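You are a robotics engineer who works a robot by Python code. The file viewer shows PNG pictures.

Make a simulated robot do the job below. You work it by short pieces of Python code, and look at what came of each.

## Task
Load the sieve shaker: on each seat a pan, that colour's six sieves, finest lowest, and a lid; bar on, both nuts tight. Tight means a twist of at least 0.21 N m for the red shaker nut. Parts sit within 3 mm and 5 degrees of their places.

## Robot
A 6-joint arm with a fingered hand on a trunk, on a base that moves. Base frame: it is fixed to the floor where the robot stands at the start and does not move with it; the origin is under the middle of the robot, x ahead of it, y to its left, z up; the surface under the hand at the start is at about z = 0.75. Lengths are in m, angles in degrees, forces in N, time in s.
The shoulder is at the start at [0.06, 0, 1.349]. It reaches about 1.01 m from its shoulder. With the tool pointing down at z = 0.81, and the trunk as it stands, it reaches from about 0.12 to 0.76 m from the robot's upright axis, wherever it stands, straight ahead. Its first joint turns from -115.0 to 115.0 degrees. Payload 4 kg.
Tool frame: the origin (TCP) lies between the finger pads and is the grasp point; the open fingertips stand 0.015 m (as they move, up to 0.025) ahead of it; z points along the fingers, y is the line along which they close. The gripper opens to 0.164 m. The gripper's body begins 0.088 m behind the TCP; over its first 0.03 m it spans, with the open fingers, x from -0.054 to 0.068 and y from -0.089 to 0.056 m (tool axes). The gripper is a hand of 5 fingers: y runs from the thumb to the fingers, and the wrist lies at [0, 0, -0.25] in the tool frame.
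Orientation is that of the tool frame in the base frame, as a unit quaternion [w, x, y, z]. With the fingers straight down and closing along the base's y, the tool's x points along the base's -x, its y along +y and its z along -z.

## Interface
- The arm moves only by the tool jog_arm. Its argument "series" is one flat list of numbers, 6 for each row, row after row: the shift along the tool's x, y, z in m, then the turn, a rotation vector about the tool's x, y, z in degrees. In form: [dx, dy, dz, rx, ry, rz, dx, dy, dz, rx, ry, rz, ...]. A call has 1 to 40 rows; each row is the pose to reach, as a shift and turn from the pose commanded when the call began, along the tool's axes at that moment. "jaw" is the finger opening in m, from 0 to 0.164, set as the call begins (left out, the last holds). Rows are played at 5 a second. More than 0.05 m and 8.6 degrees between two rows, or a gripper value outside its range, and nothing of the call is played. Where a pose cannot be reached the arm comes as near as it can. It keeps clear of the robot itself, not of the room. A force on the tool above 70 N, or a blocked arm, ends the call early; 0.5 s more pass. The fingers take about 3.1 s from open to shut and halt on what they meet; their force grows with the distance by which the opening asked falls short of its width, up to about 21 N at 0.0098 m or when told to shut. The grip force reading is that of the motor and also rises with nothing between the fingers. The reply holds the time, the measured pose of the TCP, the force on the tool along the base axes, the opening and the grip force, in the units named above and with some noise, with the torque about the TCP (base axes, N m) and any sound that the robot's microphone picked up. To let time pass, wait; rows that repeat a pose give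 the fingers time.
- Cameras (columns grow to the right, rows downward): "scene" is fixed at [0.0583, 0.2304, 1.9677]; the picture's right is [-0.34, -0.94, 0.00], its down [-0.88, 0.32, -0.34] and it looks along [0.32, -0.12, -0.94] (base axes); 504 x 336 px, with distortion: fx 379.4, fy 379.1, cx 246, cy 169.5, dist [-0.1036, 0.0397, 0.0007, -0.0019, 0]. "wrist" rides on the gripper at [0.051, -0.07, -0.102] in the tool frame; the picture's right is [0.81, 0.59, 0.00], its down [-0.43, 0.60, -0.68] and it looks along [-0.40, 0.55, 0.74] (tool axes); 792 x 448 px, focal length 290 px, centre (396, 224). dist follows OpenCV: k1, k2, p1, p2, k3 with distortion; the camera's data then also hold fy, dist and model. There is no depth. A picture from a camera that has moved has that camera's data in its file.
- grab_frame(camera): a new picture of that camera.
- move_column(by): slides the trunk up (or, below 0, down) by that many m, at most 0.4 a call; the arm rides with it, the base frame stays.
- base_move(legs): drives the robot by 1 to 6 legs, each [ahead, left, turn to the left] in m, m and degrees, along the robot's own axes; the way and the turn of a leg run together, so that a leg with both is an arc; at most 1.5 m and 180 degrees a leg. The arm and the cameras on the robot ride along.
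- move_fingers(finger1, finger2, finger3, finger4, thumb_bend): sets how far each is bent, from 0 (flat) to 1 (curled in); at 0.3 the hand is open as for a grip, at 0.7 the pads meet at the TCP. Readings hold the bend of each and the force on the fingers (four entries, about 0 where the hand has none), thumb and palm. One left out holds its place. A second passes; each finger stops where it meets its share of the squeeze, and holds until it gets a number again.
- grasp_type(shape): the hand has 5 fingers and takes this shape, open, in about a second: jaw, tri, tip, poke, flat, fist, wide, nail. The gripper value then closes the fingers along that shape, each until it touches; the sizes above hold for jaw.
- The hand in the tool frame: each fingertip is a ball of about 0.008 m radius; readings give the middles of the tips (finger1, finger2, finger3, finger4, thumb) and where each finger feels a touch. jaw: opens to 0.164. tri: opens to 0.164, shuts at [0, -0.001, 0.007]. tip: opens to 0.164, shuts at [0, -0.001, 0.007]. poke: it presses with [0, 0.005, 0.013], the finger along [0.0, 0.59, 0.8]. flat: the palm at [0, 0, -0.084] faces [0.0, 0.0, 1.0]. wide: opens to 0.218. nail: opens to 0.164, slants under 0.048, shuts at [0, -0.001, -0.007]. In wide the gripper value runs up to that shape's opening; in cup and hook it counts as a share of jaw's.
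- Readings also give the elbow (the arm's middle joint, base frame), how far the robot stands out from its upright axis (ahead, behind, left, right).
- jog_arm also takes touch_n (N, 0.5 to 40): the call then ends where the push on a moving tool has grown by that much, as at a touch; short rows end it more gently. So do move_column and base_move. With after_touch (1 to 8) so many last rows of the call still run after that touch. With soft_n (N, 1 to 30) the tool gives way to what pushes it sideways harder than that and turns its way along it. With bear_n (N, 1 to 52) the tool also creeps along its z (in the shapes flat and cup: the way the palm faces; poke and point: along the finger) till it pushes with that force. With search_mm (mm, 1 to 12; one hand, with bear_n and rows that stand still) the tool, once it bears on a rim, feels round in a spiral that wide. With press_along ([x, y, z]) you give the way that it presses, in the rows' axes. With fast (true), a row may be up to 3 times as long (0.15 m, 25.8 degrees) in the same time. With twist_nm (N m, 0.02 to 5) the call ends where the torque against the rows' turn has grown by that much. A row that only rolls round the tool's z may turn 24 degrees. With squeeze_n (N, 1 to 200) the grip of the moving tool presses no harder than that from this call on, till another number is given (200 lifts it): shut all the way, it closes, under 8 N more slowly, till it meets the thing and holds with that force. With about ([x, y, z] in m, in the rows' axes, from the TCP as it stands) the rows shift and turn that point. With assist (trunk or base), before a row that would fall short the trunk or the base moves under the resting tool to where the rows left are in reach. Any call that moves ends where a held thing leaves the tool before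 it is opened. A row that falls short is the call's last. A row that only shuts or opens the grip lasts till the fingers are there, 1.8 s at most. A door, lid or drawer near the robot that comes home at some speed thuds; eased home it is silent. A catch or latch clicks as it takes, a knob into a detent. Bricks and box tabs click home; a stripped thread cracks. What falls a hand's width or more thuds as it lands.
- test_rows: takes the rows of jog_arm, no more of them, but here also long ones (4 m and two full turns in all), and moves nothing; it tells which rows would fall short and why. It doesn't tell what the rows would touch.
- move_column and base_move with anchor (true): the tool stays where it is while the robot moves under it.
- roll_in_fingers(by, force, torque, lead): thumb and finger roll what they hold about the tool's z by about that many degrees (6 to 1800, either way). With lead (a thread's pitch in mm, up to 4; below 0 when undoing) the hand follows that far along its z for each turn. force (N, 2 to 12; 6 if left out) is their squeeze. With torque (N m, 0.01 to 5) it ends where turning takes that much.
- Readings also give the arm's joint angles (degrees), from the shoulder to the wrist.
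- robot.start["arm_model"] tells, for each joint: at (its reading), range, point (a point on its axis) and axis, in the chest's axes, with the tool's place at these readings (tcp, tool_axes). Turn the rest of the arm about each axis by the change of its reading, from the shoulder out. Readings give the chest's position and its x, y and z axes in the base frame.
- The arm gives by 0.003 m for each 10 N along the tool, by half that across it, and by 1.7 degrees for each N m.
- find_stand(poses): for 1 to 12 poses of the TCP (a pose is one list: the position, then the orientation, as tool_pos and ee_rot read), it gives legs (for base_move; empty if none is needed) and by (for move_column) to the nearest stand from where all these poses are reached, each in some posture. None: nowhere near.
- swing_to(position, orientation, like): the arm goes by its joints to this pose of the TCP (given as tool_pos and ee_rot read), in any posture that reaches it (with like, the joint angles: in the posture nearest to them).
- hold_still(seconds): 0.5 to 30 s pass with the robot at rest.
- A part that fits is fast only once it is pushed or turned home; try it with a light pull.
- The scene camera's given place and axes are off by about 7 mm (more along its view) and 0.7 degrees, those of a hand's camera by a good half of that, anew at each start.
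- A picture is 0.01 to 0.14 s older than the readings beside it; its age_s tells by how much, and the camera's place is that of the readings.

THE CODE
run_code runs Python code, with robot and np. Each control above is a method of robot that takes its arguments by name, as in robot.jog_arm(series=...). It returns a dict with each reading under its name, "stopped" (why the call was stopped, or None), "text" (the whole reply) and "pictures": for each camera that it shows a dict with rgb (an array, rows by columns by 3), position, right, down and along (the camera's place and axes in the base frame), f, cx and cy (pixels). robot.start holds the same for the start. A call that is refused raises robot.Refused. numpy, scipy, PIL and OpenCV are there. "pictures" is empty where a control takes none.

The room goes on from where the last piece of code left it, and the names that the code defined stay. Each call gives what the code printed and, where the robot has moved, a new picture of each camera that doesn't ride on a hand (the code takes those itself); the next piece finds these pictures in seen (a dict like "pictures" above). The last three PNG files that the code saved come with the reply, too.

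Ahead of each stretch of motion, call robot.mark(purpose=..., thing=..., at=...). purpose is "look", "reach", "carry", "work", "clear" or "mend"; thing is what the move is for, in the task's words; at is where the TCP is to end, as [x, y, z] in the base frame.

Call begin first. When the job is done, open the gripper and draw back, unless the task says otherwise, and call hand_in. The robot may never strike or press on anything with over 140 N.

Request:
begin()

```text
The code runs in /workdir/runs/start0.
clock: 0.0
tool_pos: [0.4612, -0.2021, 1.169]
ee_rot: [-0.001, 0.0, 1.0, 0.0]
contact_force: [0.7, 0.6, -0.6]
moment: [-0.01, 0.0, 0.0]
width: 0.1639
finger_force: 0.1
shape: jaw
bend: [0.3, 0.3, 0.3, 0.3, 0.3]
finger forces: [0.0, 0.1, 0.0, 0.0, 0.1, 0.1]
fingertips: [[0.0845, -0.0271, 0.0072], [0.0527, 0.0729, 0.0064], [-0.0526, 0.0728, 0.0071], [-0.0841, -0.0277, 0.0068], [0.0002, -0.0901, 0.0073]]
joint angles: [26.8, 16.0, 0.0, 119.0, 0.0, 45.0, -116.8]
elbow: [0.1802, -0.0594, 1.6788]
trunk travel left (down, up): [-0.877, 0.113]
robot x, y, heading: [-0.0033, 0.0024, 0.1]
stands out: [0.558, 0.308, 0.308, 0.308]
chest position: [0.002, 0.001, 1.3487]
chest axes: [[1.0, 0.0, -0.001], [0.0, 1.0, -0.0002], [0.001, 0.0002, 1.0]]
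at 0 s; pictures: scene
```

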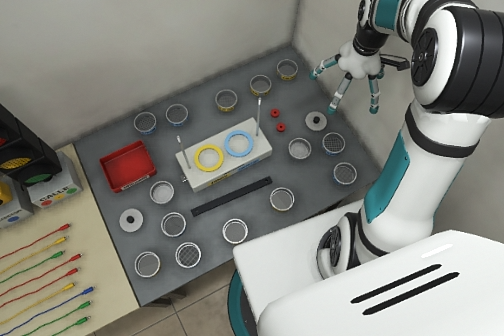

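```python
import numpy as np, cv2
from PIL import Image
print(robot.start.keys())
for k,v in robot.start.items():
    if k!='pictures': print(k, v)
p=robot.start['pictures']
for c in p:
    print(c, {k:v for k,v in p[c].items() if k!='rgb'})
im=p['scene']['rgb']
Image.fromarray(im).resize((1512,1008),Image.LANCZOS).save('s0.png')
r=robot.grab_frame(camera='wrist')
print(r.keys())
w=r['pictures']['wrist']
print({k:v for k,v in w.items() if k!='rgb'})
Image.fromarray(w['rgb']).resize((1584,896),Image.LANCZOS).save('w0.png')
```

```text
dict_keys(['stopped', 'text', 'clock', 'tool_pos', 'ee_rot', 'contact_force', 'moment', 'width', 'finger_force', 'shape', 'bend', 'finger forces', 'fingertips', 'joint angles', 'elbow', 'trunk travel left (down, up)', 'robot x, y, heading', 'stands out', 'chest position', 'chest axes', 'pictures', 'arm_model'])
stopped None
text clock: 0.0
tool_pos: [0.4612, -0.2021, 1.169]
ee_rot: [-0.001, 0.0, 1.0, 0.0]
contact_force: [0.7, 0.6, -0.6]
moment: [-0.01, 0.0, 0.0]
width: 0.1639
finger_force: 0.1
shape: jaw
bend: [0.3, 0.3, 0.3, 0.3, 0.3]
finger forces: [0.0, 0.1, 0.0, 0.0, 0.1, 0.1]
fingertips: [[0.0845, -0.0271, 0.0072], [0.0527, 0.0729, 0.0064], [-0.0526, 0.0728, 0.0071], [-0.0841, -0.0277, 0.0068], [0.0002, -0.0901, 0.0073]]
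joint angles: [26.8, 16.0, 0.0, 119.0, 0.0, 45.0, -116.8]
elbow: [0.1802, -0.0594, 1.6788]
trunk travel left (down, up): [-0.877, 0.113]
robot x, y, heading: [-0.0033, 0.0024, 0.1]
stands out: [0.558, 0.308, 0.308, 0.308]
chest position: [0.002, 0.001, 1.3487]
chest axes: [[1.0, 0.0, -0.001], [0.0, 1.0, -0.0002], [0.001, 0.0002, 1.0]]
clock 0.0
tool_pos [0.4612, -0.2021, 1.169]
ee_rot [-0.001, 0.0, 1.0, 0.0]
contact_force [0.7, 0.6, -0.6]
moment [-0.01, 0.0, 0.0]
width 0.1639
finger_force 0.1
shape jaw
bend [0.3, 0.3, 0.3, 0.3, 0.3]
finger forces [0.0, 0.1, 0.0, 0.0, 0.1, 0.1]
fingertips [[0.0845, -0.0271, 0.0072], [0.0527, 0.0729, 0.0064], [-0.0526, 0.0728, 0.0071], [-0.0841, -0.0277, 0.0068], [0.0002, -0.0901, 0.0073]]
joint angles [26.8, 16.0, 0.0, 119.0, 0.0, 45.0, -116.8]
elbow [0.1802, -0.0594, 1.6788]
trunk travel left (down, up) [-0.877, 0.113]
robot x, y, heading [-0.0033, 0.0024, 0.1]
stands out [0.558, 0.308, 0.308, 0.308]
chest position [0.002, 0.001, 1.3487]
chest axes [[1.0, 0.0, -0.001], [0.0, 1.0, -0.0002], [0.001, 0.0002, 1.0]]
arm_model {'at': [26.82, 16.04, 0.0, 118.98, -0.01, 44.98, -116.8], 'range': [[-112.0, 112.0], [-18.0, 155.0], [0.0, 0.0], [2.0, 147.0], [-164.0, 164.0], [-81.0, 81.0], [-172.0, 172.0]], 'point': [[0.0587, -0.0002, -0.0996], [0.0586, -0.0002, 0.0004], [0.0846, -0.0134, 0.1021], [0.1787, -0.0611, 0.3288], [0.285, -0.1148, 0.2649], [0.4586, -0.2024, 0.0706], [0.4586, -0.2024, 0.0006]], 'axis': [[0.001, 0.0002, -1.0], [0.4511, 0.8925, 0.0006], [0.0, 0.0, 0.0], [0.4511, 0.8925, 0.0006], [0.6316, -0.3188, -0.7068], [0.451, 0.8925, 0.0005], [0.001, 0.0, -1.0]], 'slides': [False, False, False, False, False, False, False], 'tcp': [0.4588, -0.2024, -0.1794], 'tool_axes': [[-1.0, 0.0001, -0.001], [0.0001, 1.0, 0.0], [0.001, 0.0, -1.0]]}
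scene {'position': array([0.0583, 0.2304, 1.9677]), 'right': array([-0.339 , -0.9408,  0.    ]), 'down': array([-0.8837,  0.3184, -0.343 ]), 'along': array([ 0.3227, -0.1163, -0.9393]), 'f': 379.4, 'cx': 246.0, 'cy': 169.5, 'fy': 379.1, 'dist': array([-0.1036,  0.0397,  0.0007, -0.0019,  0.    ]), 'model': 'radial', 'age_s': 0.033}
wrist {'position': array([ 0.4111, -0.273 ,  1.2708]), 'right': array([-0.8094,  0.5874, -0.001 ]), 'down': array([0.4321, 0.5965, 0.6765]), 'along': array([ 0.3979,  0.5471, -0.7365]), 'f': 290.5, 'cx': 396.0, 'cy': 224.0, 'age_s': 0.032}
dict_keys(['stopped', 'text', 'taken', 'pictures'])
{'position': array([ 0.4111, -0.273 ,  1.2708]), 'right': array([-0.8094,  0.5874, -0.001 ]), 'down': array([0.4321, 0.5965, 0.6765]), 'along': array([ 0.3979,  0.5471, -0.7365]), 'f': 290.5, 'cx': 396.0, 'cy': 224.0, 'age_s': 0.032}
at 0 s; pictures: s0.png, w0.png
```

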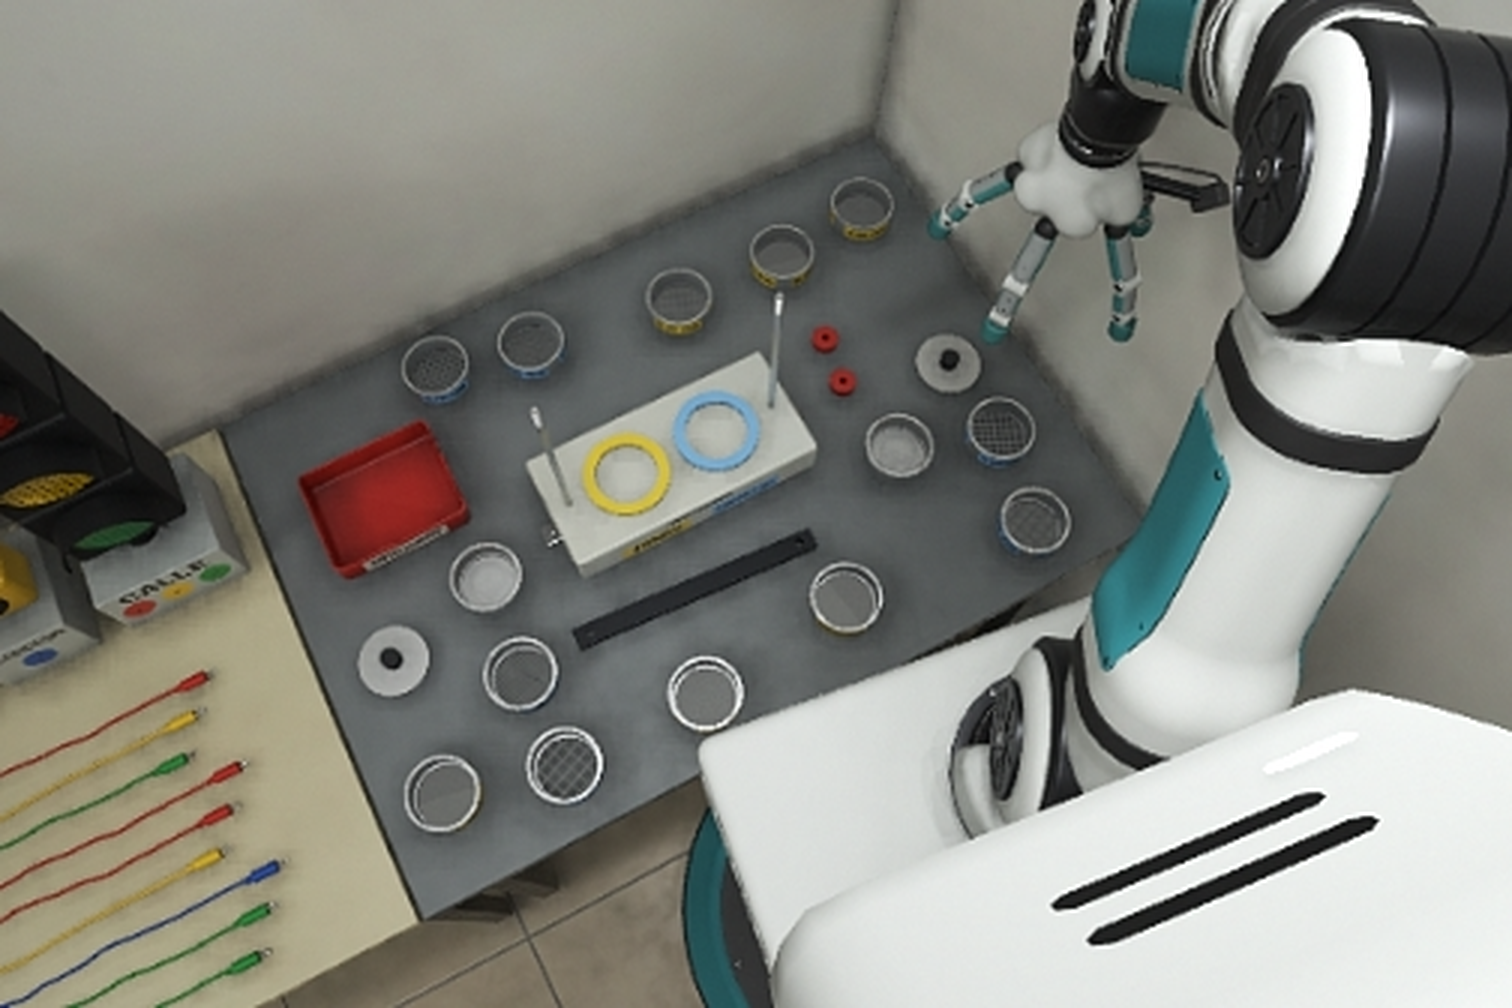

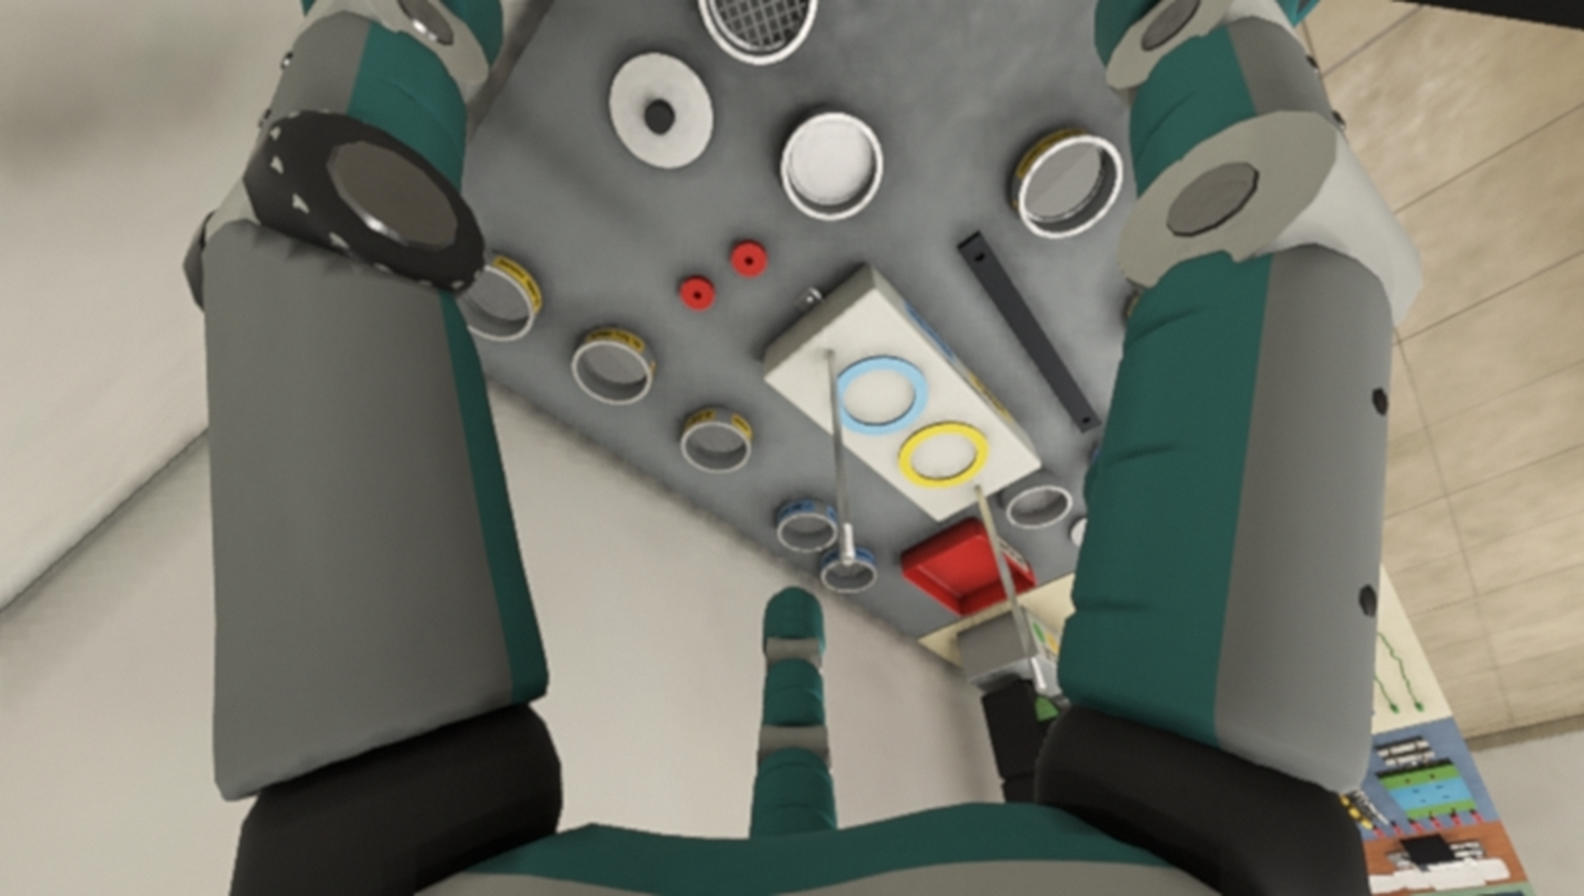

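```python
import numpy as np, cv2, pickle
from PIL import Image, ImageDraw
from scipy.spatial.transform import Rotation as Rot
np.set_printoptions(precision=4, suppress=True, linewidth=160)
def camK(c):
    return np.array([[c['f'],0,c['cx']],[0,c.get('fy',c['f']),c['cy']],[0,0,1.]])
def camR(c): return np.array([c['right'],c['down'],c['along']])
def ray(c,uv):
    uv=np.array(uv,float).reshape(-1,1,2)
    d=c.get('dist',None)
    n=cv2.undistortPoints(uv,camK(c),None if d is None else np.array(d)).reshape(-1,2)
    v=np.c_[n,np.ones(len(n))]@camR(c)
    return v/np.linalg.norm(v,axis=1,keepdims=True)
def onz(c,uv,z):
    v=ray(c,uv); p=np.array(c['position'])
    t=(z-p[2])/v[:,2]
    return p+v*t[:,None]
def proj(c,P):
    P=np.array(P,float).reshape(-1,3)
    q=(P-np.array(c['position']))@camR(c).T
    d=c.get('dist',None)
    uv,_=cv2.projectPoints(q,np.zeros(3),np.zeros(3),camK(c),np.zeros(5) if d is None else np.array(d))
    return uv.reshape(-1,2)
def tri(cs,uvs):
    A=np.zeros((3,3));b=np.zeros(3)
    for c,uv in zip(cs,uvs):
        v=ray(c,uv)[0];M=np.eye(3)-np.outer(v,v);A+=M;b+=M@np.array(c['position'])
    P=np.linalg.solve(A,b)
    return P,[np.round(proj(c,P)[0]-np.array(uv),1) for c,uv in zip(cs,uvs)]
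def crop(c,box,s,name,rot=False):
    im=Image.fromarray(c['rgb'] if isinstance(c,dict) else c).crop(box)
    im=im.resize((int(im.width*s),int(im.height*s)),Image.BICUBIC)
    if rot: im=im.rotate(180)
    im.save(name)
def avg(cam,n=6):
    ps=[robot.grab_frame(camera=cam)['pictures'][cam] for i in range(n)]
    c=dict(ps[-1]); c['rgb']=np.clip(np.mean([p['rgb'].astype(float) for p in ps],0)+.5,0,255).astype(np.uint8)
    return c
S0=avg('scene',12); W0=avg('wrist',12)
f3=lambda u,v:((u+.5)/3-.5,(v+.5)/3-.5)
f2=lambda u,v:((u+.5)/2-.5,(v+.5)/2-.5)
pairs={'nut1':((824,339),(697,294)),'nut2':((843,382),(749,259)),'panR':((899,444),(831,166)),'lidknob':((949,359),(658,117)),
'seatB':((716,430),(881,395)),'seatY':((627,474),(943,454)),'rodRtop':((779,296),(848,560)),'rodRbot':((772,407),(829,352)),'rodLtop':((535,410),(1043,690)),'rodLbot':((569,505),(978,487)),
'y846':((846,596),(1068,185)),'y678':((678,295),(716,445)),'y781':((781,253),(612,372)),'b531':((531,341),(806,530)),'b435':((435,366),(848,573)),'barR':((801,543),(980,257)),'barL':((588,636),(1087,421)),'panL':((486,576),(1038,506))}
for k,(a,b) in pairs.items():
    print(k,*tri([S0,W0],[f3(*a),f2(*b)]))
crop(S0,(90,40,380,310),5,'s1.png')
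crop(W0,(220,0,580,320),4,'w1.png',True)
```

```text
nut1 [ 0.6604 -0.0985  0.7237] [array([0.1, 0.2]), array([-0.2,  0.3])]
nut2 [ 0.5935 -0.0976  0.7287] [array([0.3, 0.6]), array([-0.8,  1. ])]
panR [ 0.483  -0.1256  0.7506] [array([1.3, 1.5]), array([-2.2,  3.8])]
lidknob [ 0.5824 -0.237   0.7168] [array([0.6, 0.9]), array([-1.2,  2.2])]
seatB [0.5559 0.0766 0.7931] [array([0.6, 1.1]), array([-1.4,  1.6])]
seatY [0.5395 0.1876 0.7952] [array([0.4, 0.8]), array([-0.9,  1. ])]
rodRtop [0.5681 0.0067 1.0342] [array([-0. , -0.1]), array([ 0.2, -0.1])]
rodRbot [0.5697 0.0056 0.7833] [array([0.1, 0.1]), array([-0.1,  0.2])]
rodLtop [0.5272 0.2557 1.0414] [array([0.1, 0.3]), array([-0.4,  0.4])]
rodLbot [0.5278 0.2591 0.7958] [array([0.2, 0.4]), array([-0.4,  0.4])]
y846 [0.3297 0.0012 0.7636] [array([1.9, 1.6]), array([-3.2,  4.8])]
y678 [0.7651 0.055  0.7501] [array([0.1, 0.2]), array([-0.3,  0.3])]
y781 [ 0.789 -0.089  0.74 ] [array([-0.1, -0.7]), array([ 1. , -0.7])]
b531 [0.7626 0.2426 0.7573] [array([-0. , -0.1]), array([ 0.1, -0.1])]
b435 [0.7692 0.3605 0.7581] [array([-0., -0.]), array([0., 0.])]
barR [0.4121 0.0251 0.745 ] [array([0.9, 1. ]), array([-1.5,  2.1])]
barL [0.3915 0.2848 0.7472] [array([0.5, 0.7]), array([-0.9,  1. ])]
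panL [0.4882 0.3702 0.7679] [array([0.5, 0.8]), array([-0.9,  0.9])]
at 0 s; pictures: s1.png, w1.png
```

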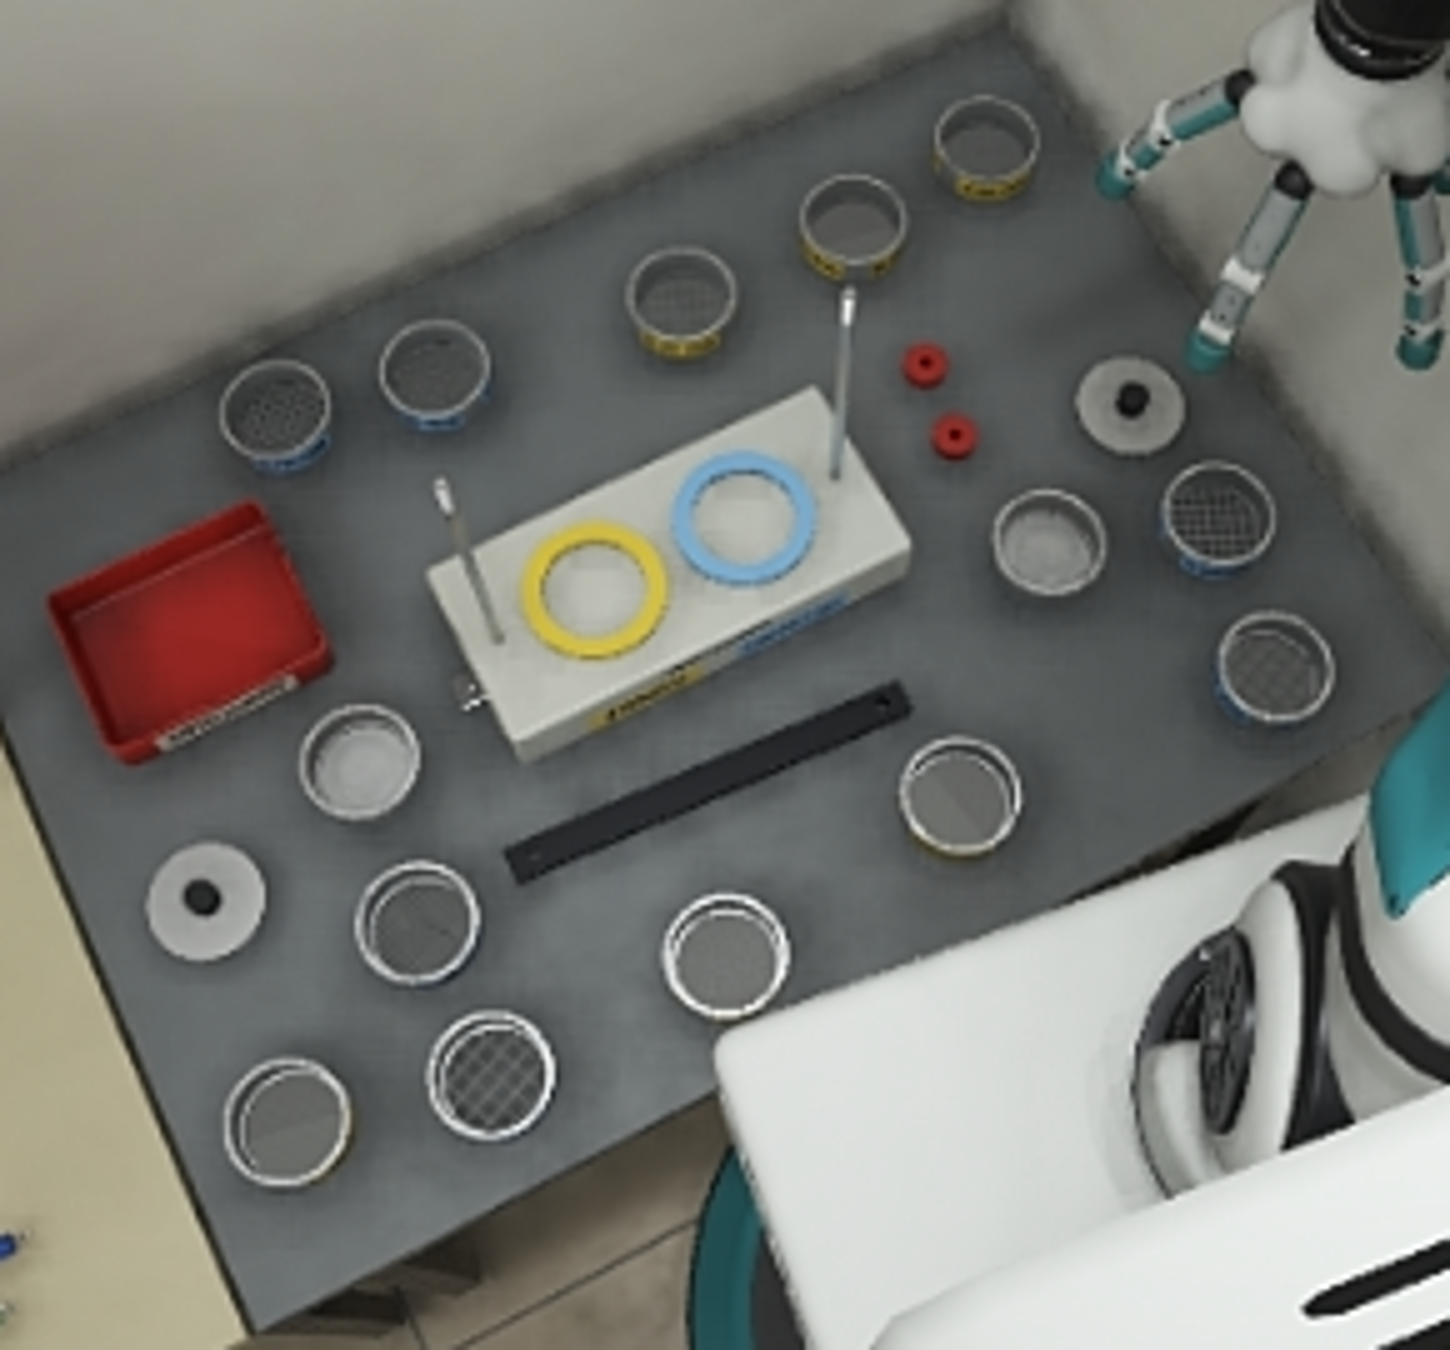

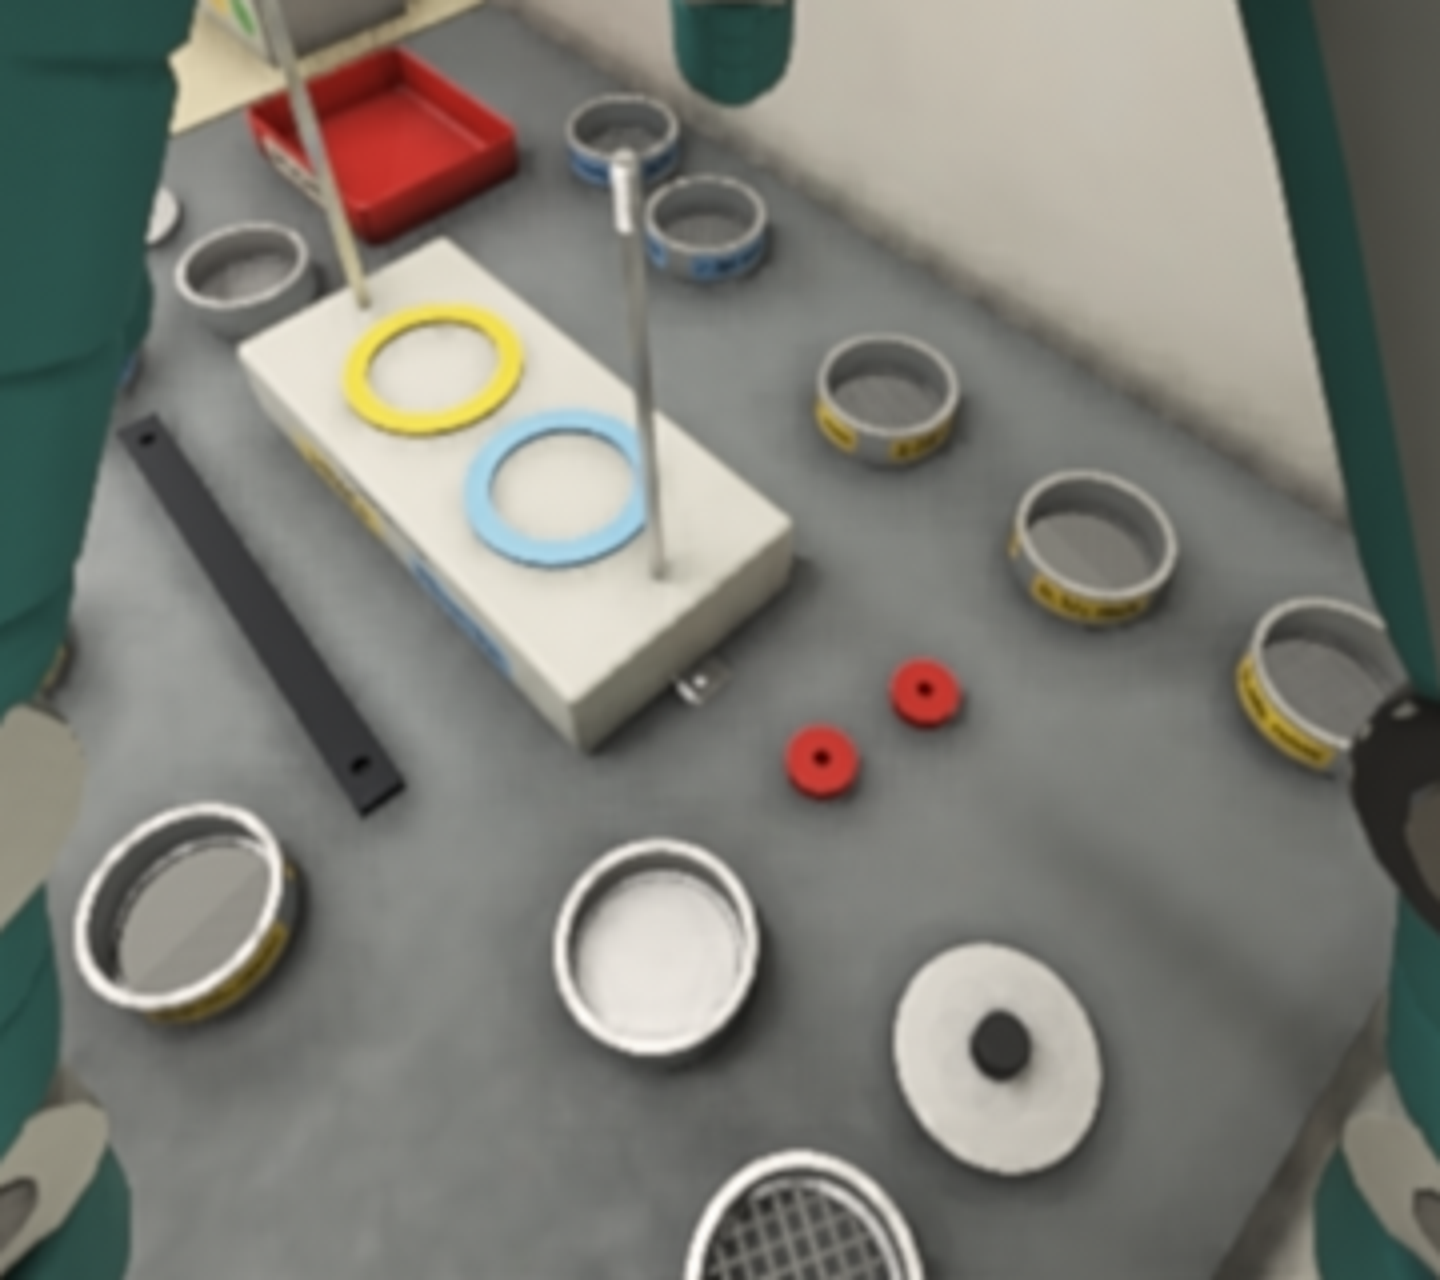

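```python
def ortho(c,z,xr,yr,res=0.001):
    xs=np.arange(xr[1],xr[0],-res); ys=np.arange(yr[1],yr[0],-res)
    Y,X=np.meshgrid(ys,xs)
    P=np.c_[X.ravel(),Y.ravel(),np.full(X.size,z)]
    q=(P-np.array(c['position']))@camR(c).T
    x=q[:,0]/q[:,2]; y=q[:,1]/q[:,2]
    d=c.get('dist',None)
    if d is not None:
        k1,k2,p1,p2,k3=d; r2=x*x+y*y; g=1+k1*r2+k2*r2*r2+k3*r2**3
        x,y=x*g+2*p1*x*y+p2*(r2+2*x*x), y*g+p1*(r2+2*y*y)+2*p2*x*y
    u=c['f']*x+c['cx']; v=c.get('fy',c['f'])*y+c['cy']
    u[q[:,2]<=0]=-10
    return cv2.remap(c['rgb'],u.reshape(X.shape).astype(np.float32),v.reshape(X.shape).astype(np.float32),cv2.INTER_CUBIC)
def grid(im,xr,yr,res,step=0.1):
    I=Image.fromarray(im); d=ImageDraw.Draw(I)
    for x in np.arange(np.ceil(xr[0]/step)*step,xr[1],step):
        r=(xr[1]-x)/res; d.line([(0,r),(I.width,r)],fill=(0,255,0)); d.text((2,r),'%.2f'%x,fill=(255,255,0))
    for y in np.arange(np.ceil(yr[0]/step)*step,yr[1],step):
        r=(yr[1]-y)/res; d.line([(r,0),(r,I.height)],fill=(0,255,0)); d.text((r+2,2),'%.2f'%y,fill=(255,255,0))
    return I
xr,yr=(0.1,0.95),(-0.45,0.75)
grid(ortho(S0,0.75,xr,yr),xr,yr,0.001).save('o1.png')
grid(ortho(W0,0.75,xr,yr),xr,yr,0.001).save('o2.png')
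```

```text
at 0 s; pictures: o1.png, o2.png
```

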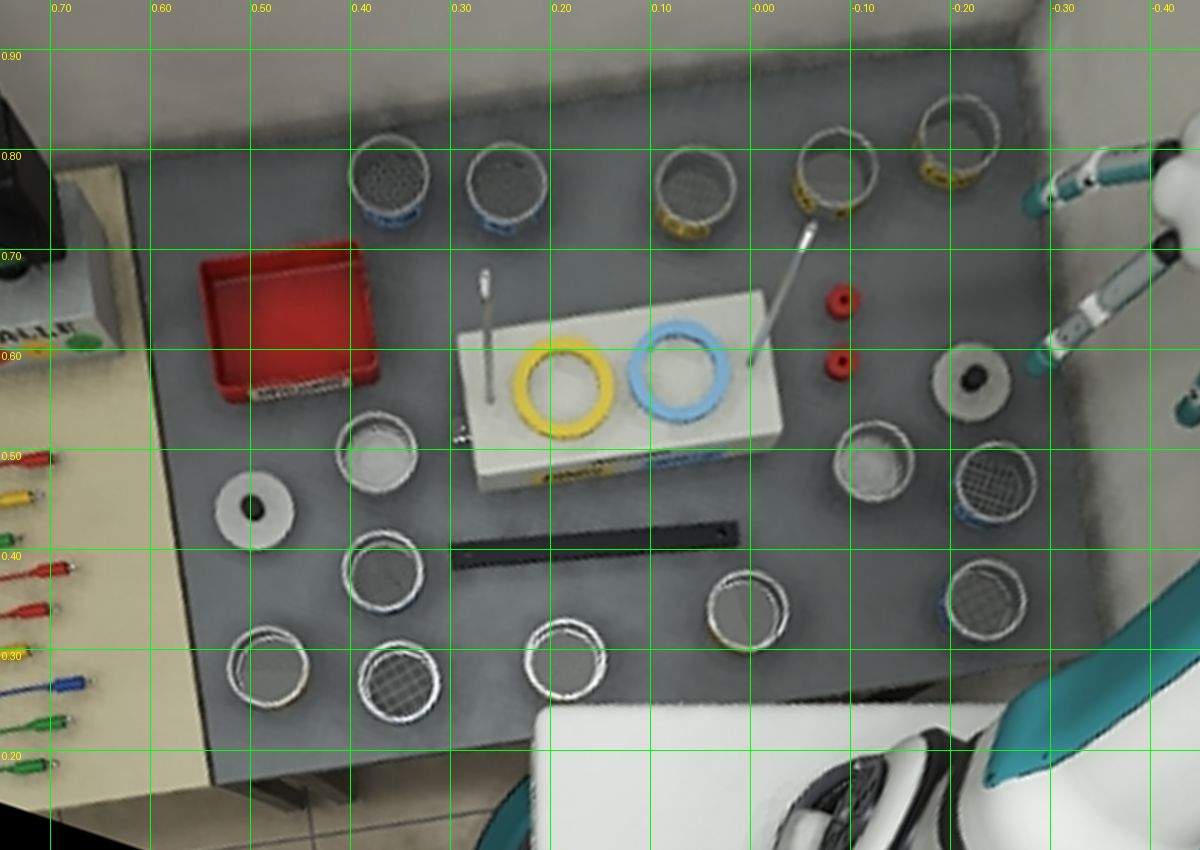

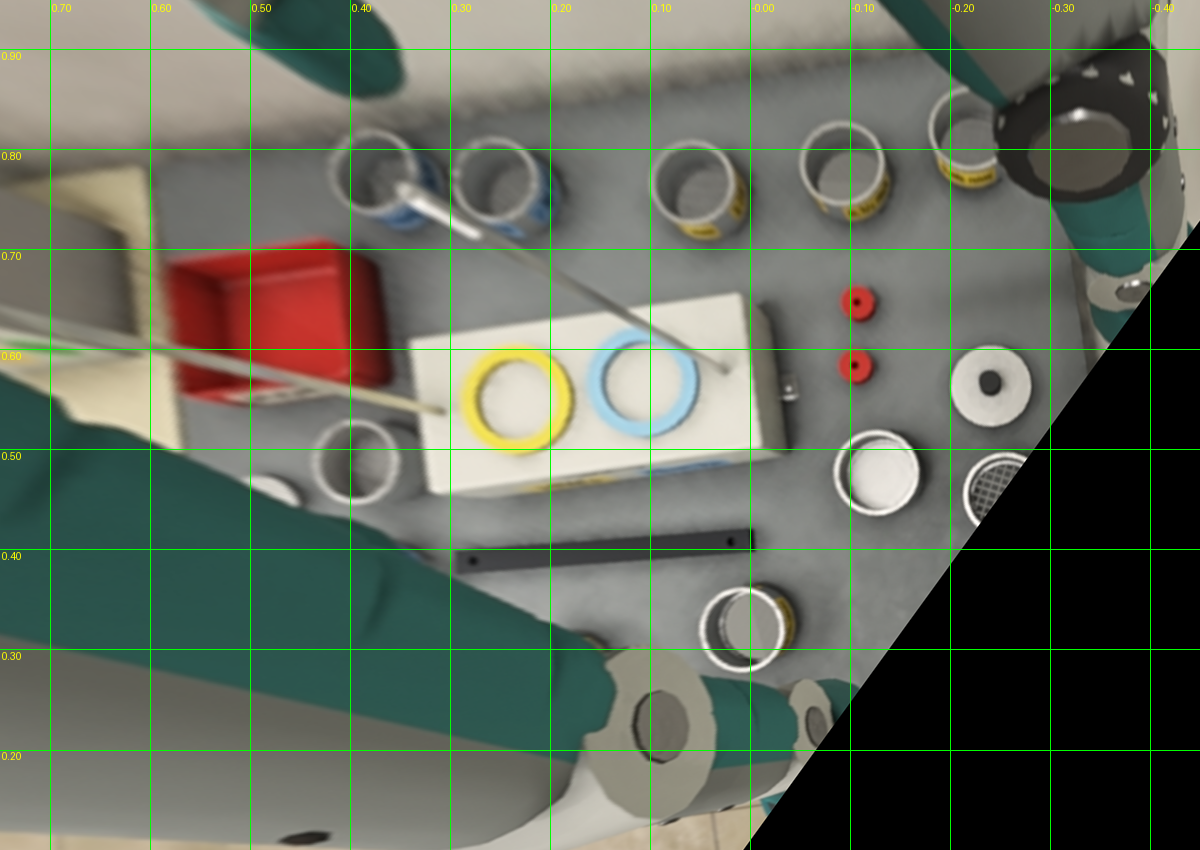

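```python
R0=np.diag([-1.,1,-1])
def Rpsi(psi): return Rot.from_euler('z',psi,degrees=True).as_matrix()@R0
def quat(R):
    q=Rot.from_matrix(R).as_quat(); return [float(q[3]),float(q[0]),float(q[1]),float(q[2])]
def Rq(q): return Rot.from_quat([q[1],q[2],q[3],q[0]]).as_matrix()
f5=lambda u,v:(90+(u+.5)/5-.5,40+(v+.5)/5-.5)
rims={'Bf1':(276,412),'Bf2':(435,371),'Yf1':(682,297),'Yf2':(853,221),'Yf3':(987,142),'Br1':(1218,514),'Br2':(1276,666),'Yn1':(961,793),'Yn2':(727,955),'Bn1':(492,1075),'Yn3':(288,1122),'Bn2':(418,921),'panL':(360,761),'panR':(1050,541)}
P0={k:onz(S0,f5(*v),0.78)[0] for k,v in rims.items()}
for k,v in P0.items(): print(k,v)
def pose(p,psi,z=None): 
    return [float(p[0]),float(p[1]),float(p[2] if z is None else z)]+quat(Rpsi(psi))
for ks in (['Bf1'],['Yf3'],['Bf2'],['Yf2'],['Yf1'],['Yn2'],['Bf1','Yf3'],['Bf1','Yf3','Yn2','Yn1','Bn1','Yn3','Br2']):
    r=robot.find_stand(poses=[pose(P0[k],-45,0.77) for k in ks]); print(ks,r['text'])
r=robot.find_stand(poses=[pose(P0[k],-45,0.77) for k in ks]+[pose((0.568,0.006,1.1),-45),pose((0.527,0.257,1.1),-45)]); print(r['text'])
crop(S0,(280,0,504,336),4,'s2.png')
```

```text
Bf1 [0.7549 0.358  0.78  ]
Bf2 [0.7473 0.2432 0.78  ]
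Yf1 [0.7444 0.0594 0.78  ]
Yf2 [ 0.7628 -0.0788  0.78  ]
Yf3 [ 0.7942 -0.1977  0.78  ]
Br1 [ 0.4581 -0.2333  0.78  ]
Br2 [ 0.3431 -0.2241  0.78  ]
Yn1 [0.3335 0.0076 0.78  ]
Yn2 [0.2849 0.1855 0.78  ]
Bn1 [0.2629 0.3475 0.78  ]
Yn3 [0.2773 0.4754 0.78  ]
Bn2 [0.3717 0.3635 0.78  ]
panL [0.4869 0.3698 0.78  ]
panR [ 0.4786 -0.1157  0.78  ]
['Bf1'] legs: [[0.225, 0.075, 0.0]]
by: -0.1
['Yf3'] legs: [[0.225, 0.0, 0.0]]
by: -0.1
['Bf2'] legs: [[0.15, 0.075, 0.0]]
by: -0.1
['Yf2'] legs: [[0.15, 0.0, 0.0]]
by: -0.1
['Yf1'] legs: [[0.15, 0.0, 0.0]]
by: -0.1
['Yn2'] legs: []
by: 0.0
['Bf1', 'Yf3'] legs: [[0.225, 0.0, 0.0]]
by: -0.2
['Bf1', 'Yf3', 'Yn2', 'Yn1', 'Bn1', 'Yn3', 'Br2'] legs: [[0.225, 0.0, 0.0]]
by: 0.0
legs: [[0.225, 0.075, 0.0], [0.0, 0.0, 15.0]]
by: 0.0
at 0 s; pictures: scene, s2.png
```

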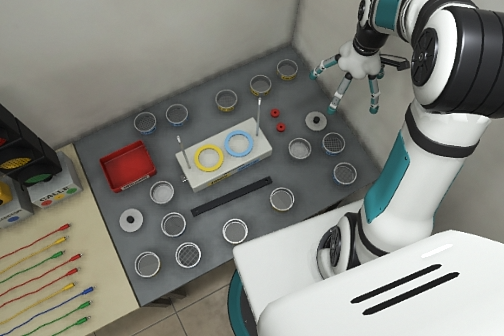

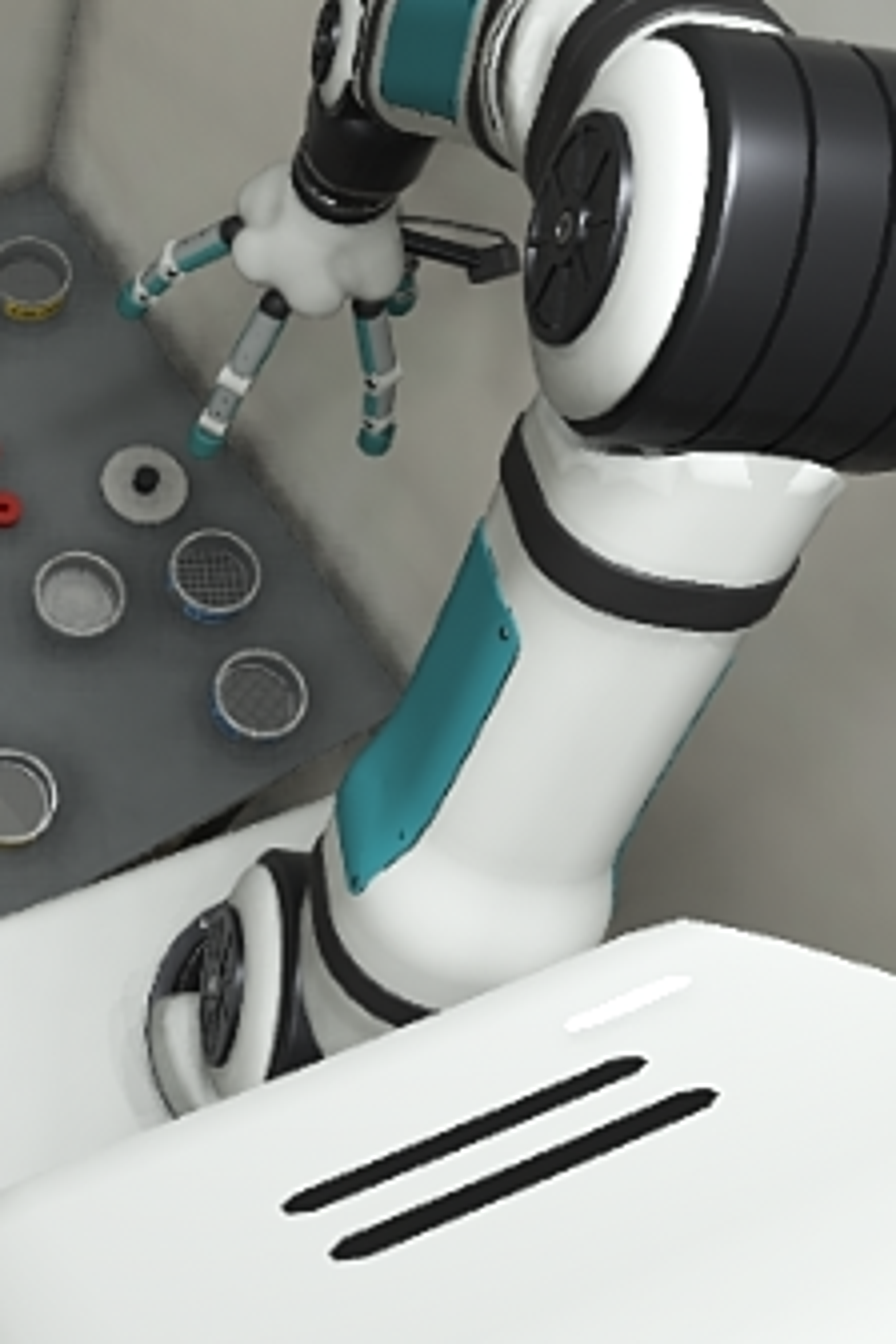

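```python
cmdP=np.array(robot.start['tool_pos']); cmdR=Rq(robot.start['ee_rot'])
def rows_for(poses,P=None,R=None):
    P=cmdP if P is None else P; R=cmdR if R is None else R
    out=[]
    for p,Rr in poses:
        out+=list(R.T@(np.array(p)-P))+list(Rot.from_matrix(R.T@Rr).as_rotvec(degrees=True))
    return [float(x) for x in out]
def tr(poses):
    try: return robot.test_rows(series=rows_for(poses))
    except robot.Refused as e: return {'text':'REFUSED '+str(e)}
r=tr([((0.5,0.0,1.1),Rpsi(-45))]); print(r)
for dx,dy,dz in [(0.07,0.02,0),(0.07,0.02,-0.1),(0.1,0.02,0),(0.1,0.02,-0.05),(0.12,0.02,0)]:
    print('---',dx,dy,dz)
    for k in ['Bf1','Yf3','Yn2','Yn1','Bn1']:
        p=P0[k].copy(); p[2]=0.765; p-=np.array([dx,dy,dz])
        r=tr([(p+[0,0,0.15],Rpsi(-45)),(p,Rpsi(-45))]); print(k,r['text'][:300].replace('\n',' | '))
```

```text
{'stopped': None, 'text': 'every row is in reach\nfingertips at the last pose, as now bent (base frame): [[0.419, 0.04, 1.093], [0.513, 0.089, 1.093], [0.588, 0.014, 1.093], [0.539, -0.08, 1.093], [0.435, -0.064, 1.093]]', 'every row is in reach': '', 'fingertips at the last pose, as now bent (base frame)': [[0.419, 0.04, 1.093], [0.513, 0.089, 1.093], [0.588, 0.014, 1.093], [0.539, -0.08, 1.093], [0.435, -0.064, 1.093]], 'pictures': {}}
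--- 0.07 0.02 0
Bf1 would fall short: row 2 (row 2: the arm is stretched; short by 0.053 m and 0.0 degrees; the last pose is in reach with the trunk moved by -0.1 m; with assist the robot looks for a place from which the rows are in reach) | fingertips at the last pose, as now bent (base frame): [[0.605, 0.378, 0.758], [
Yf3 would fall short: row 2 (row 2: the arm is stretched; short by 0.029 m and 0.0 degrees; the last pose is in reach with the trunk moved by -0.05 m; with assist the robot looks for a place from which the rows are in reach) | fingertips at the last pose, as now bent (base frame): [[0.644, -0.178, 0.759],
Yn2 would fall short: row 1, 2 (row 1: joint 3 at its end (1 is at the shoulder); short by 0.276 m and 24.0 degrees; another posture of the arm reaches the last pose; with assist the robot looks for a place from which the rows are in reach) | fingertips at the last pose, as now bent (base frame): [[0.135,
Yn1 would fall short: row 1, 2 (row 1: joint 3 at its end (1 is at the shoulder); short by 0.114 m and 13.0 degrees; another posture of the arm reaches the last pose; with assist the robot looks for a place from which the rows are in reach) | fingertips at the last pose, as now bent (base frame): [[0.183,
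Bn1 would fall short: row 1 (row 1: joint 3 at its end (1 is at the shoulder); short by 0.382 m and 26.0 degrees; another posture of the arm reaches the last pose; with assist the robot looks for a place from which the rows are in reach) | fingertips at the last pose, as now bent (base frame): [[0.113, 0.
--- 0.07 0.02 -0.1
Bf1 every row is in reach | fingertips at the last pose, as now bent (base frame): [[0.604, 0.378, 0.858], [0.699, 0.427, 0.859], [0.773, 0.352, 0.859], [0.725, 0.258, 0.859], [0.621, 0.274, 0.858]]
Yf3 every row is in reach | fingertips at the last pose, as now bent (base frame): [[0.644, -0.178, 0.859], [0.738, -0.129, 0.859], [0.813, -0.204, 0.859], [0.764, -0.298, 0.859], [0.66, -0.282, 0.859]]
Yn2 would fall short: row 1, 2 (row 1: joint 3 at its end (1 is at the shoulder); short by 0.258 m and 25.0 degrees; another posture of the arm reaches the last pose; with assist the robot looks for a place from which the rows are in reach) | fingertips at the last pose, as now bent (base frame): [[0.134,
Yn1 would fall short: row 1, 2 (row 1: joint 3 at its end (1 is at the shoulder); short by 0.122 m and 18.0 degrees; another posture of the arm reaches the last pose; with assist the robot looks for a place from which the rows are in reach) | fingertips at the last pose, as now bent (base frame): [[0.183,
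Bn1 would fall short: row 1, 2 (row 1: joint 3 at its end (1 is at the shoulder); short by 0.366 m and 27.0 degrees; another posture of the arm reaches the last pose; with assist the robot looks for a place from which the rows are in reach) | fingertips at the last pose, as now bent (base frame): [[0.112,
--- 0.1 0.02 0
Bf1 every row is in reach | fingertips at the last pose, as now bent (base frame): [[0.575, 0.378, 0.758], [0.669, 0.427, 0.759], [0.744, 0.352, 0.759], [0.695, 0.258, 0.759], [0.591, 0.274, 0.758]]
Yf3 every row is in reach | fingertips at the last pose, as now bent (base frame): [[0.614, -0.178, 0.759], [0.708, -0.129, 0.759], [0.783, -0.204, 0.759], [0.734, -0.298, 0.759], [0.63, -0.282, 0.759]]
Yn2 would fall short: row 1, 2 (row 1: joint 3 at its end (1 is at the shoulder); short by 0.309 m and 27.0 degrees; another posture of the arm reaches the last pose; with assist the robot looks for a place from which the rows are in reach) | fingertips at the last pose, as now bent (base frame): [[0.105,
Yn1 would fall short: row 1, 2 (row 1: joint 3 at its end (1 is at the shoulder); short by 0.159 m and 18.0 degrees; another posture of the arm reaches the last pose; with assist the robot looks for a place from which the rows are in reach) | fingertips at the last pose, as now bent (base frame): [[0.153,
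Bn1 would fall short: row 1, 2 (row 1: joint 3 at its end (1 is at the shoulder); short by 0.42 m and 29.0 degrees; another posture of the arm reaches the last pose; with assist the robot looks for a place from which the rows are in reach) | fingertips at the last pose, as now bent (base frame): [[0.083, 
--- 0.1 0.02 -0.05
Bf1 every row is in reach | fingertips at the last pose, as now bent (base frame): [[0.575, 0.378, 0.808], [0.669, 0.427, 0.809], [0.744, 0.352, 0.809], [0.695, 0.258, 0.809], [0.591, 0.274, 0.808]]
Yf3 every row is in reach | fingertips at the last pose, as now bent (base frame): [[0.614, -0.178, 0.809], [0.708, -0.129, 0.809], [0.783, -0.204, 0.809], [0.734, -0.298, 0.809], [0.63, -0.282, 0.809]]
Yn2 would fall short: row 1, 2 (row 1: joint 3 at its end (1 is at the shoulder); short by 0.298 m and 27.0 degrees; another posture of the arm reaches the last pose; with assist the robot looks for a place from which the rows are in reach) | fingertips at the last pose, as now bent (base frame): [[0.105,
Yn1 would fall short: row 1, 2 (row 1: joint 3 at its end (1 is at the shoulder); short by 0.158 m and 20.0 degrees; another posture of the arm reaches the last pose; with assist the robot looks for a place from which the rows are in reach) | fingertips at the last pose, as now bent (base frame): [[0.153,
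Bn1 would fall short: row 1, 2 (row 1: joint 3 at its end (1 is at the shoulder); short by 0.408 m and 29.0 degrees; another posture of the arm reaches the last pose; with assist the robot looks for a place from which the rows are in reach) | fingertips at the last pose, as now bent (base frame): [[0.083,
--- 0.12 0.02 0
Bf1 every row is in reach | fingertips at the last pose, as now bent (base frame): [[0.555, 0.378, 0.758], [0.649, 0.427, 0.758], [0.724, 0.352, 0.759], [0.675, 0.258, 0.759], [0.571, 0.274, 0.758]]
Yf3 every row is in reach | fingertips at the last pose, as now bent (base frame): [[0.594, -0.178, 0.758], [0.688, -0.129, 0.759], [0.763, -0.204, 0.759], [0.714, -0.298, 0.759], [0.61, -0.282, 0.759]]
Yn2 would fall short: row 1, 2 (row 1: joint 3 at its end (1 is at the shoulder); short by 0.329 m and 28.0 degrees; the last pose is in reach with the trunk moved by 0.05 m; with assist the robot looks for a place from which the rows are in reach) | fingertips at the last pose, as now bent (base frame): 
Yn1 would fall short: row 1, 2 (row 1: joint 3 at its end (1 is at the shoulder); short by 0.186 m and 21.0 degrees; another posture of the arm reaches the last pose; with assist the robot looks for a place from which the rows are in reach) | fingertips at the last pose, as now bent (base frame): [[0.133,
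Bn1 would fall short: row 1, 2 (row 1: joint 3 at its end (1 is at the shoulder); short by 0.44 m and 30.0 degrees; another posture of the arm reaches the last pose; with assist the robot looks for a place from which the rows are in reach) | fingertips at the last pose, as now bent (base frame): [[0.063,
at 0 s; pictures: scene
```

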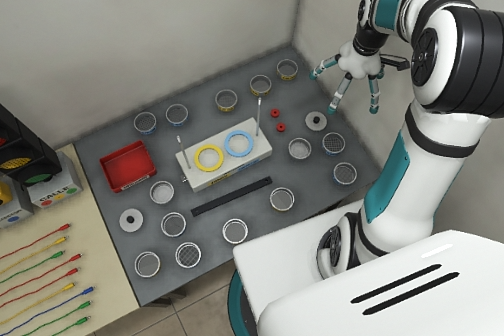

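```python
for dx,dy,dz in [(0,0,0),(0.06,0.02,0),(0.08,0.02,0),(0.1,0.02,0),(0.1,0.02,0.1)]:
    print('---',dx,dy,dz)
    for k in ['Bf1','Yf3','Yn2','Yn1','Bn1']:
        p=P0[k].copy(); p[2]=0.765; p-=np.array([dx,dy,dz])
        r=tr([((0.48,0.1,1.0),Rpsi(-45)),((0.45,0.1,0.85),Rpsi(-45)),(p+[0,0,0.08],Rpsi(-45)),(p,Rpsi(-45))]); print(k,r['text'].split('\n')[0][:250])
```

```text
--- 0 0 0
Bf1 would fall short: row 3, 4 (row 3: the arm is stretched; short by 0.063 m and 0.0 degrees; no clear posture reaches the last pose from here; it does with the base 0.1 m ahead and 0.0 to the left and the trunk moved by -0.3; with assist the robot look
Yf3 would fall short: row 3, 4 (row 3: the arm is stretched; short by 0.047 m and 0.0 degrees; the last pose is in reach with the trunk moved by -0.3 m; with assist the robot looks for a place from which the rows are in reach)
Yn2 every row is in reach
Yn1 every row is in reach
Bn1 every row is in reach
--- 0.06 0.02 0
Bf1 would fall short: row 4 (row 4: the arm is stretched; short by 0.074 m and 0.0 degrees; the last pose is in reach with the trunk moved by -0.1 m; with assist the robot looks for a place from which the rows are in reach)
Yf3 would fall short: row 4 (row 4: the arm is stretched; short by 0.05 m and 0.0 degrees; the last pose is in reach with the trunk moved by -0.05 m; with assist the robot looks for a place from which the rows are in reach)
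Yn2 every row is in reach
Yn1 every row is in reach
Bn1 every row is in reach
--- 0.08 0.02 0
Bf1 would fall short: row 4 (row 4: the arm is stretched; short by 0.031 m and 0.0 degrees; the last pose is in reach with the trunk moved by -0.05 m; with assist the robot looks for a place from which the rows are in reach)
Yf3 would fall short: row 4 (row 4: the arm is stretched; short by 0.008 m and 0.0 degrees; the last pose is in reach with the trunk moved by -0.05 m; with assist the robot looks for a place from which the rows are in reach)
Yn2 every row is in reach
Yn1 every row is in reach
Bn1 every row is in reach
--- 0.1 0.02 0
Bf1 every row is in reach
Yf3 every row is in reach
Yn2 would fall short: row 3 (row 3: the arm would meet the robot's body; short by 0.012 m and 0.0 degrees; another posture of the arm reaches the last pose; with assist the robot looks for a place from which the rows are in reach)
Yn1 every row is in reach
Bn1 every row is in reach
--- 0.1 0.02 0.1
Bf1 would fall short: row 3, 4 (row 3: the arm is stretched; short by 0.007 m and 0.0 degrees; the last pose is in reach with the trunk moved by -0.1 m; with assist the robot looks for a place from which the rows are in reach)
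Yf3 would fall short: row 4 (row 4: the arm is stretched; short by 0.07 m and 0.0 degrees; the last pose is in reach with the trunk moved by -0.1 m; with assist the robot looks for a place from which the rows are in reach)
Yn2 every row is in reach
Yn1 every row is in reach
Bn1 every row is in reach
at 0 s; pictures: scene
```

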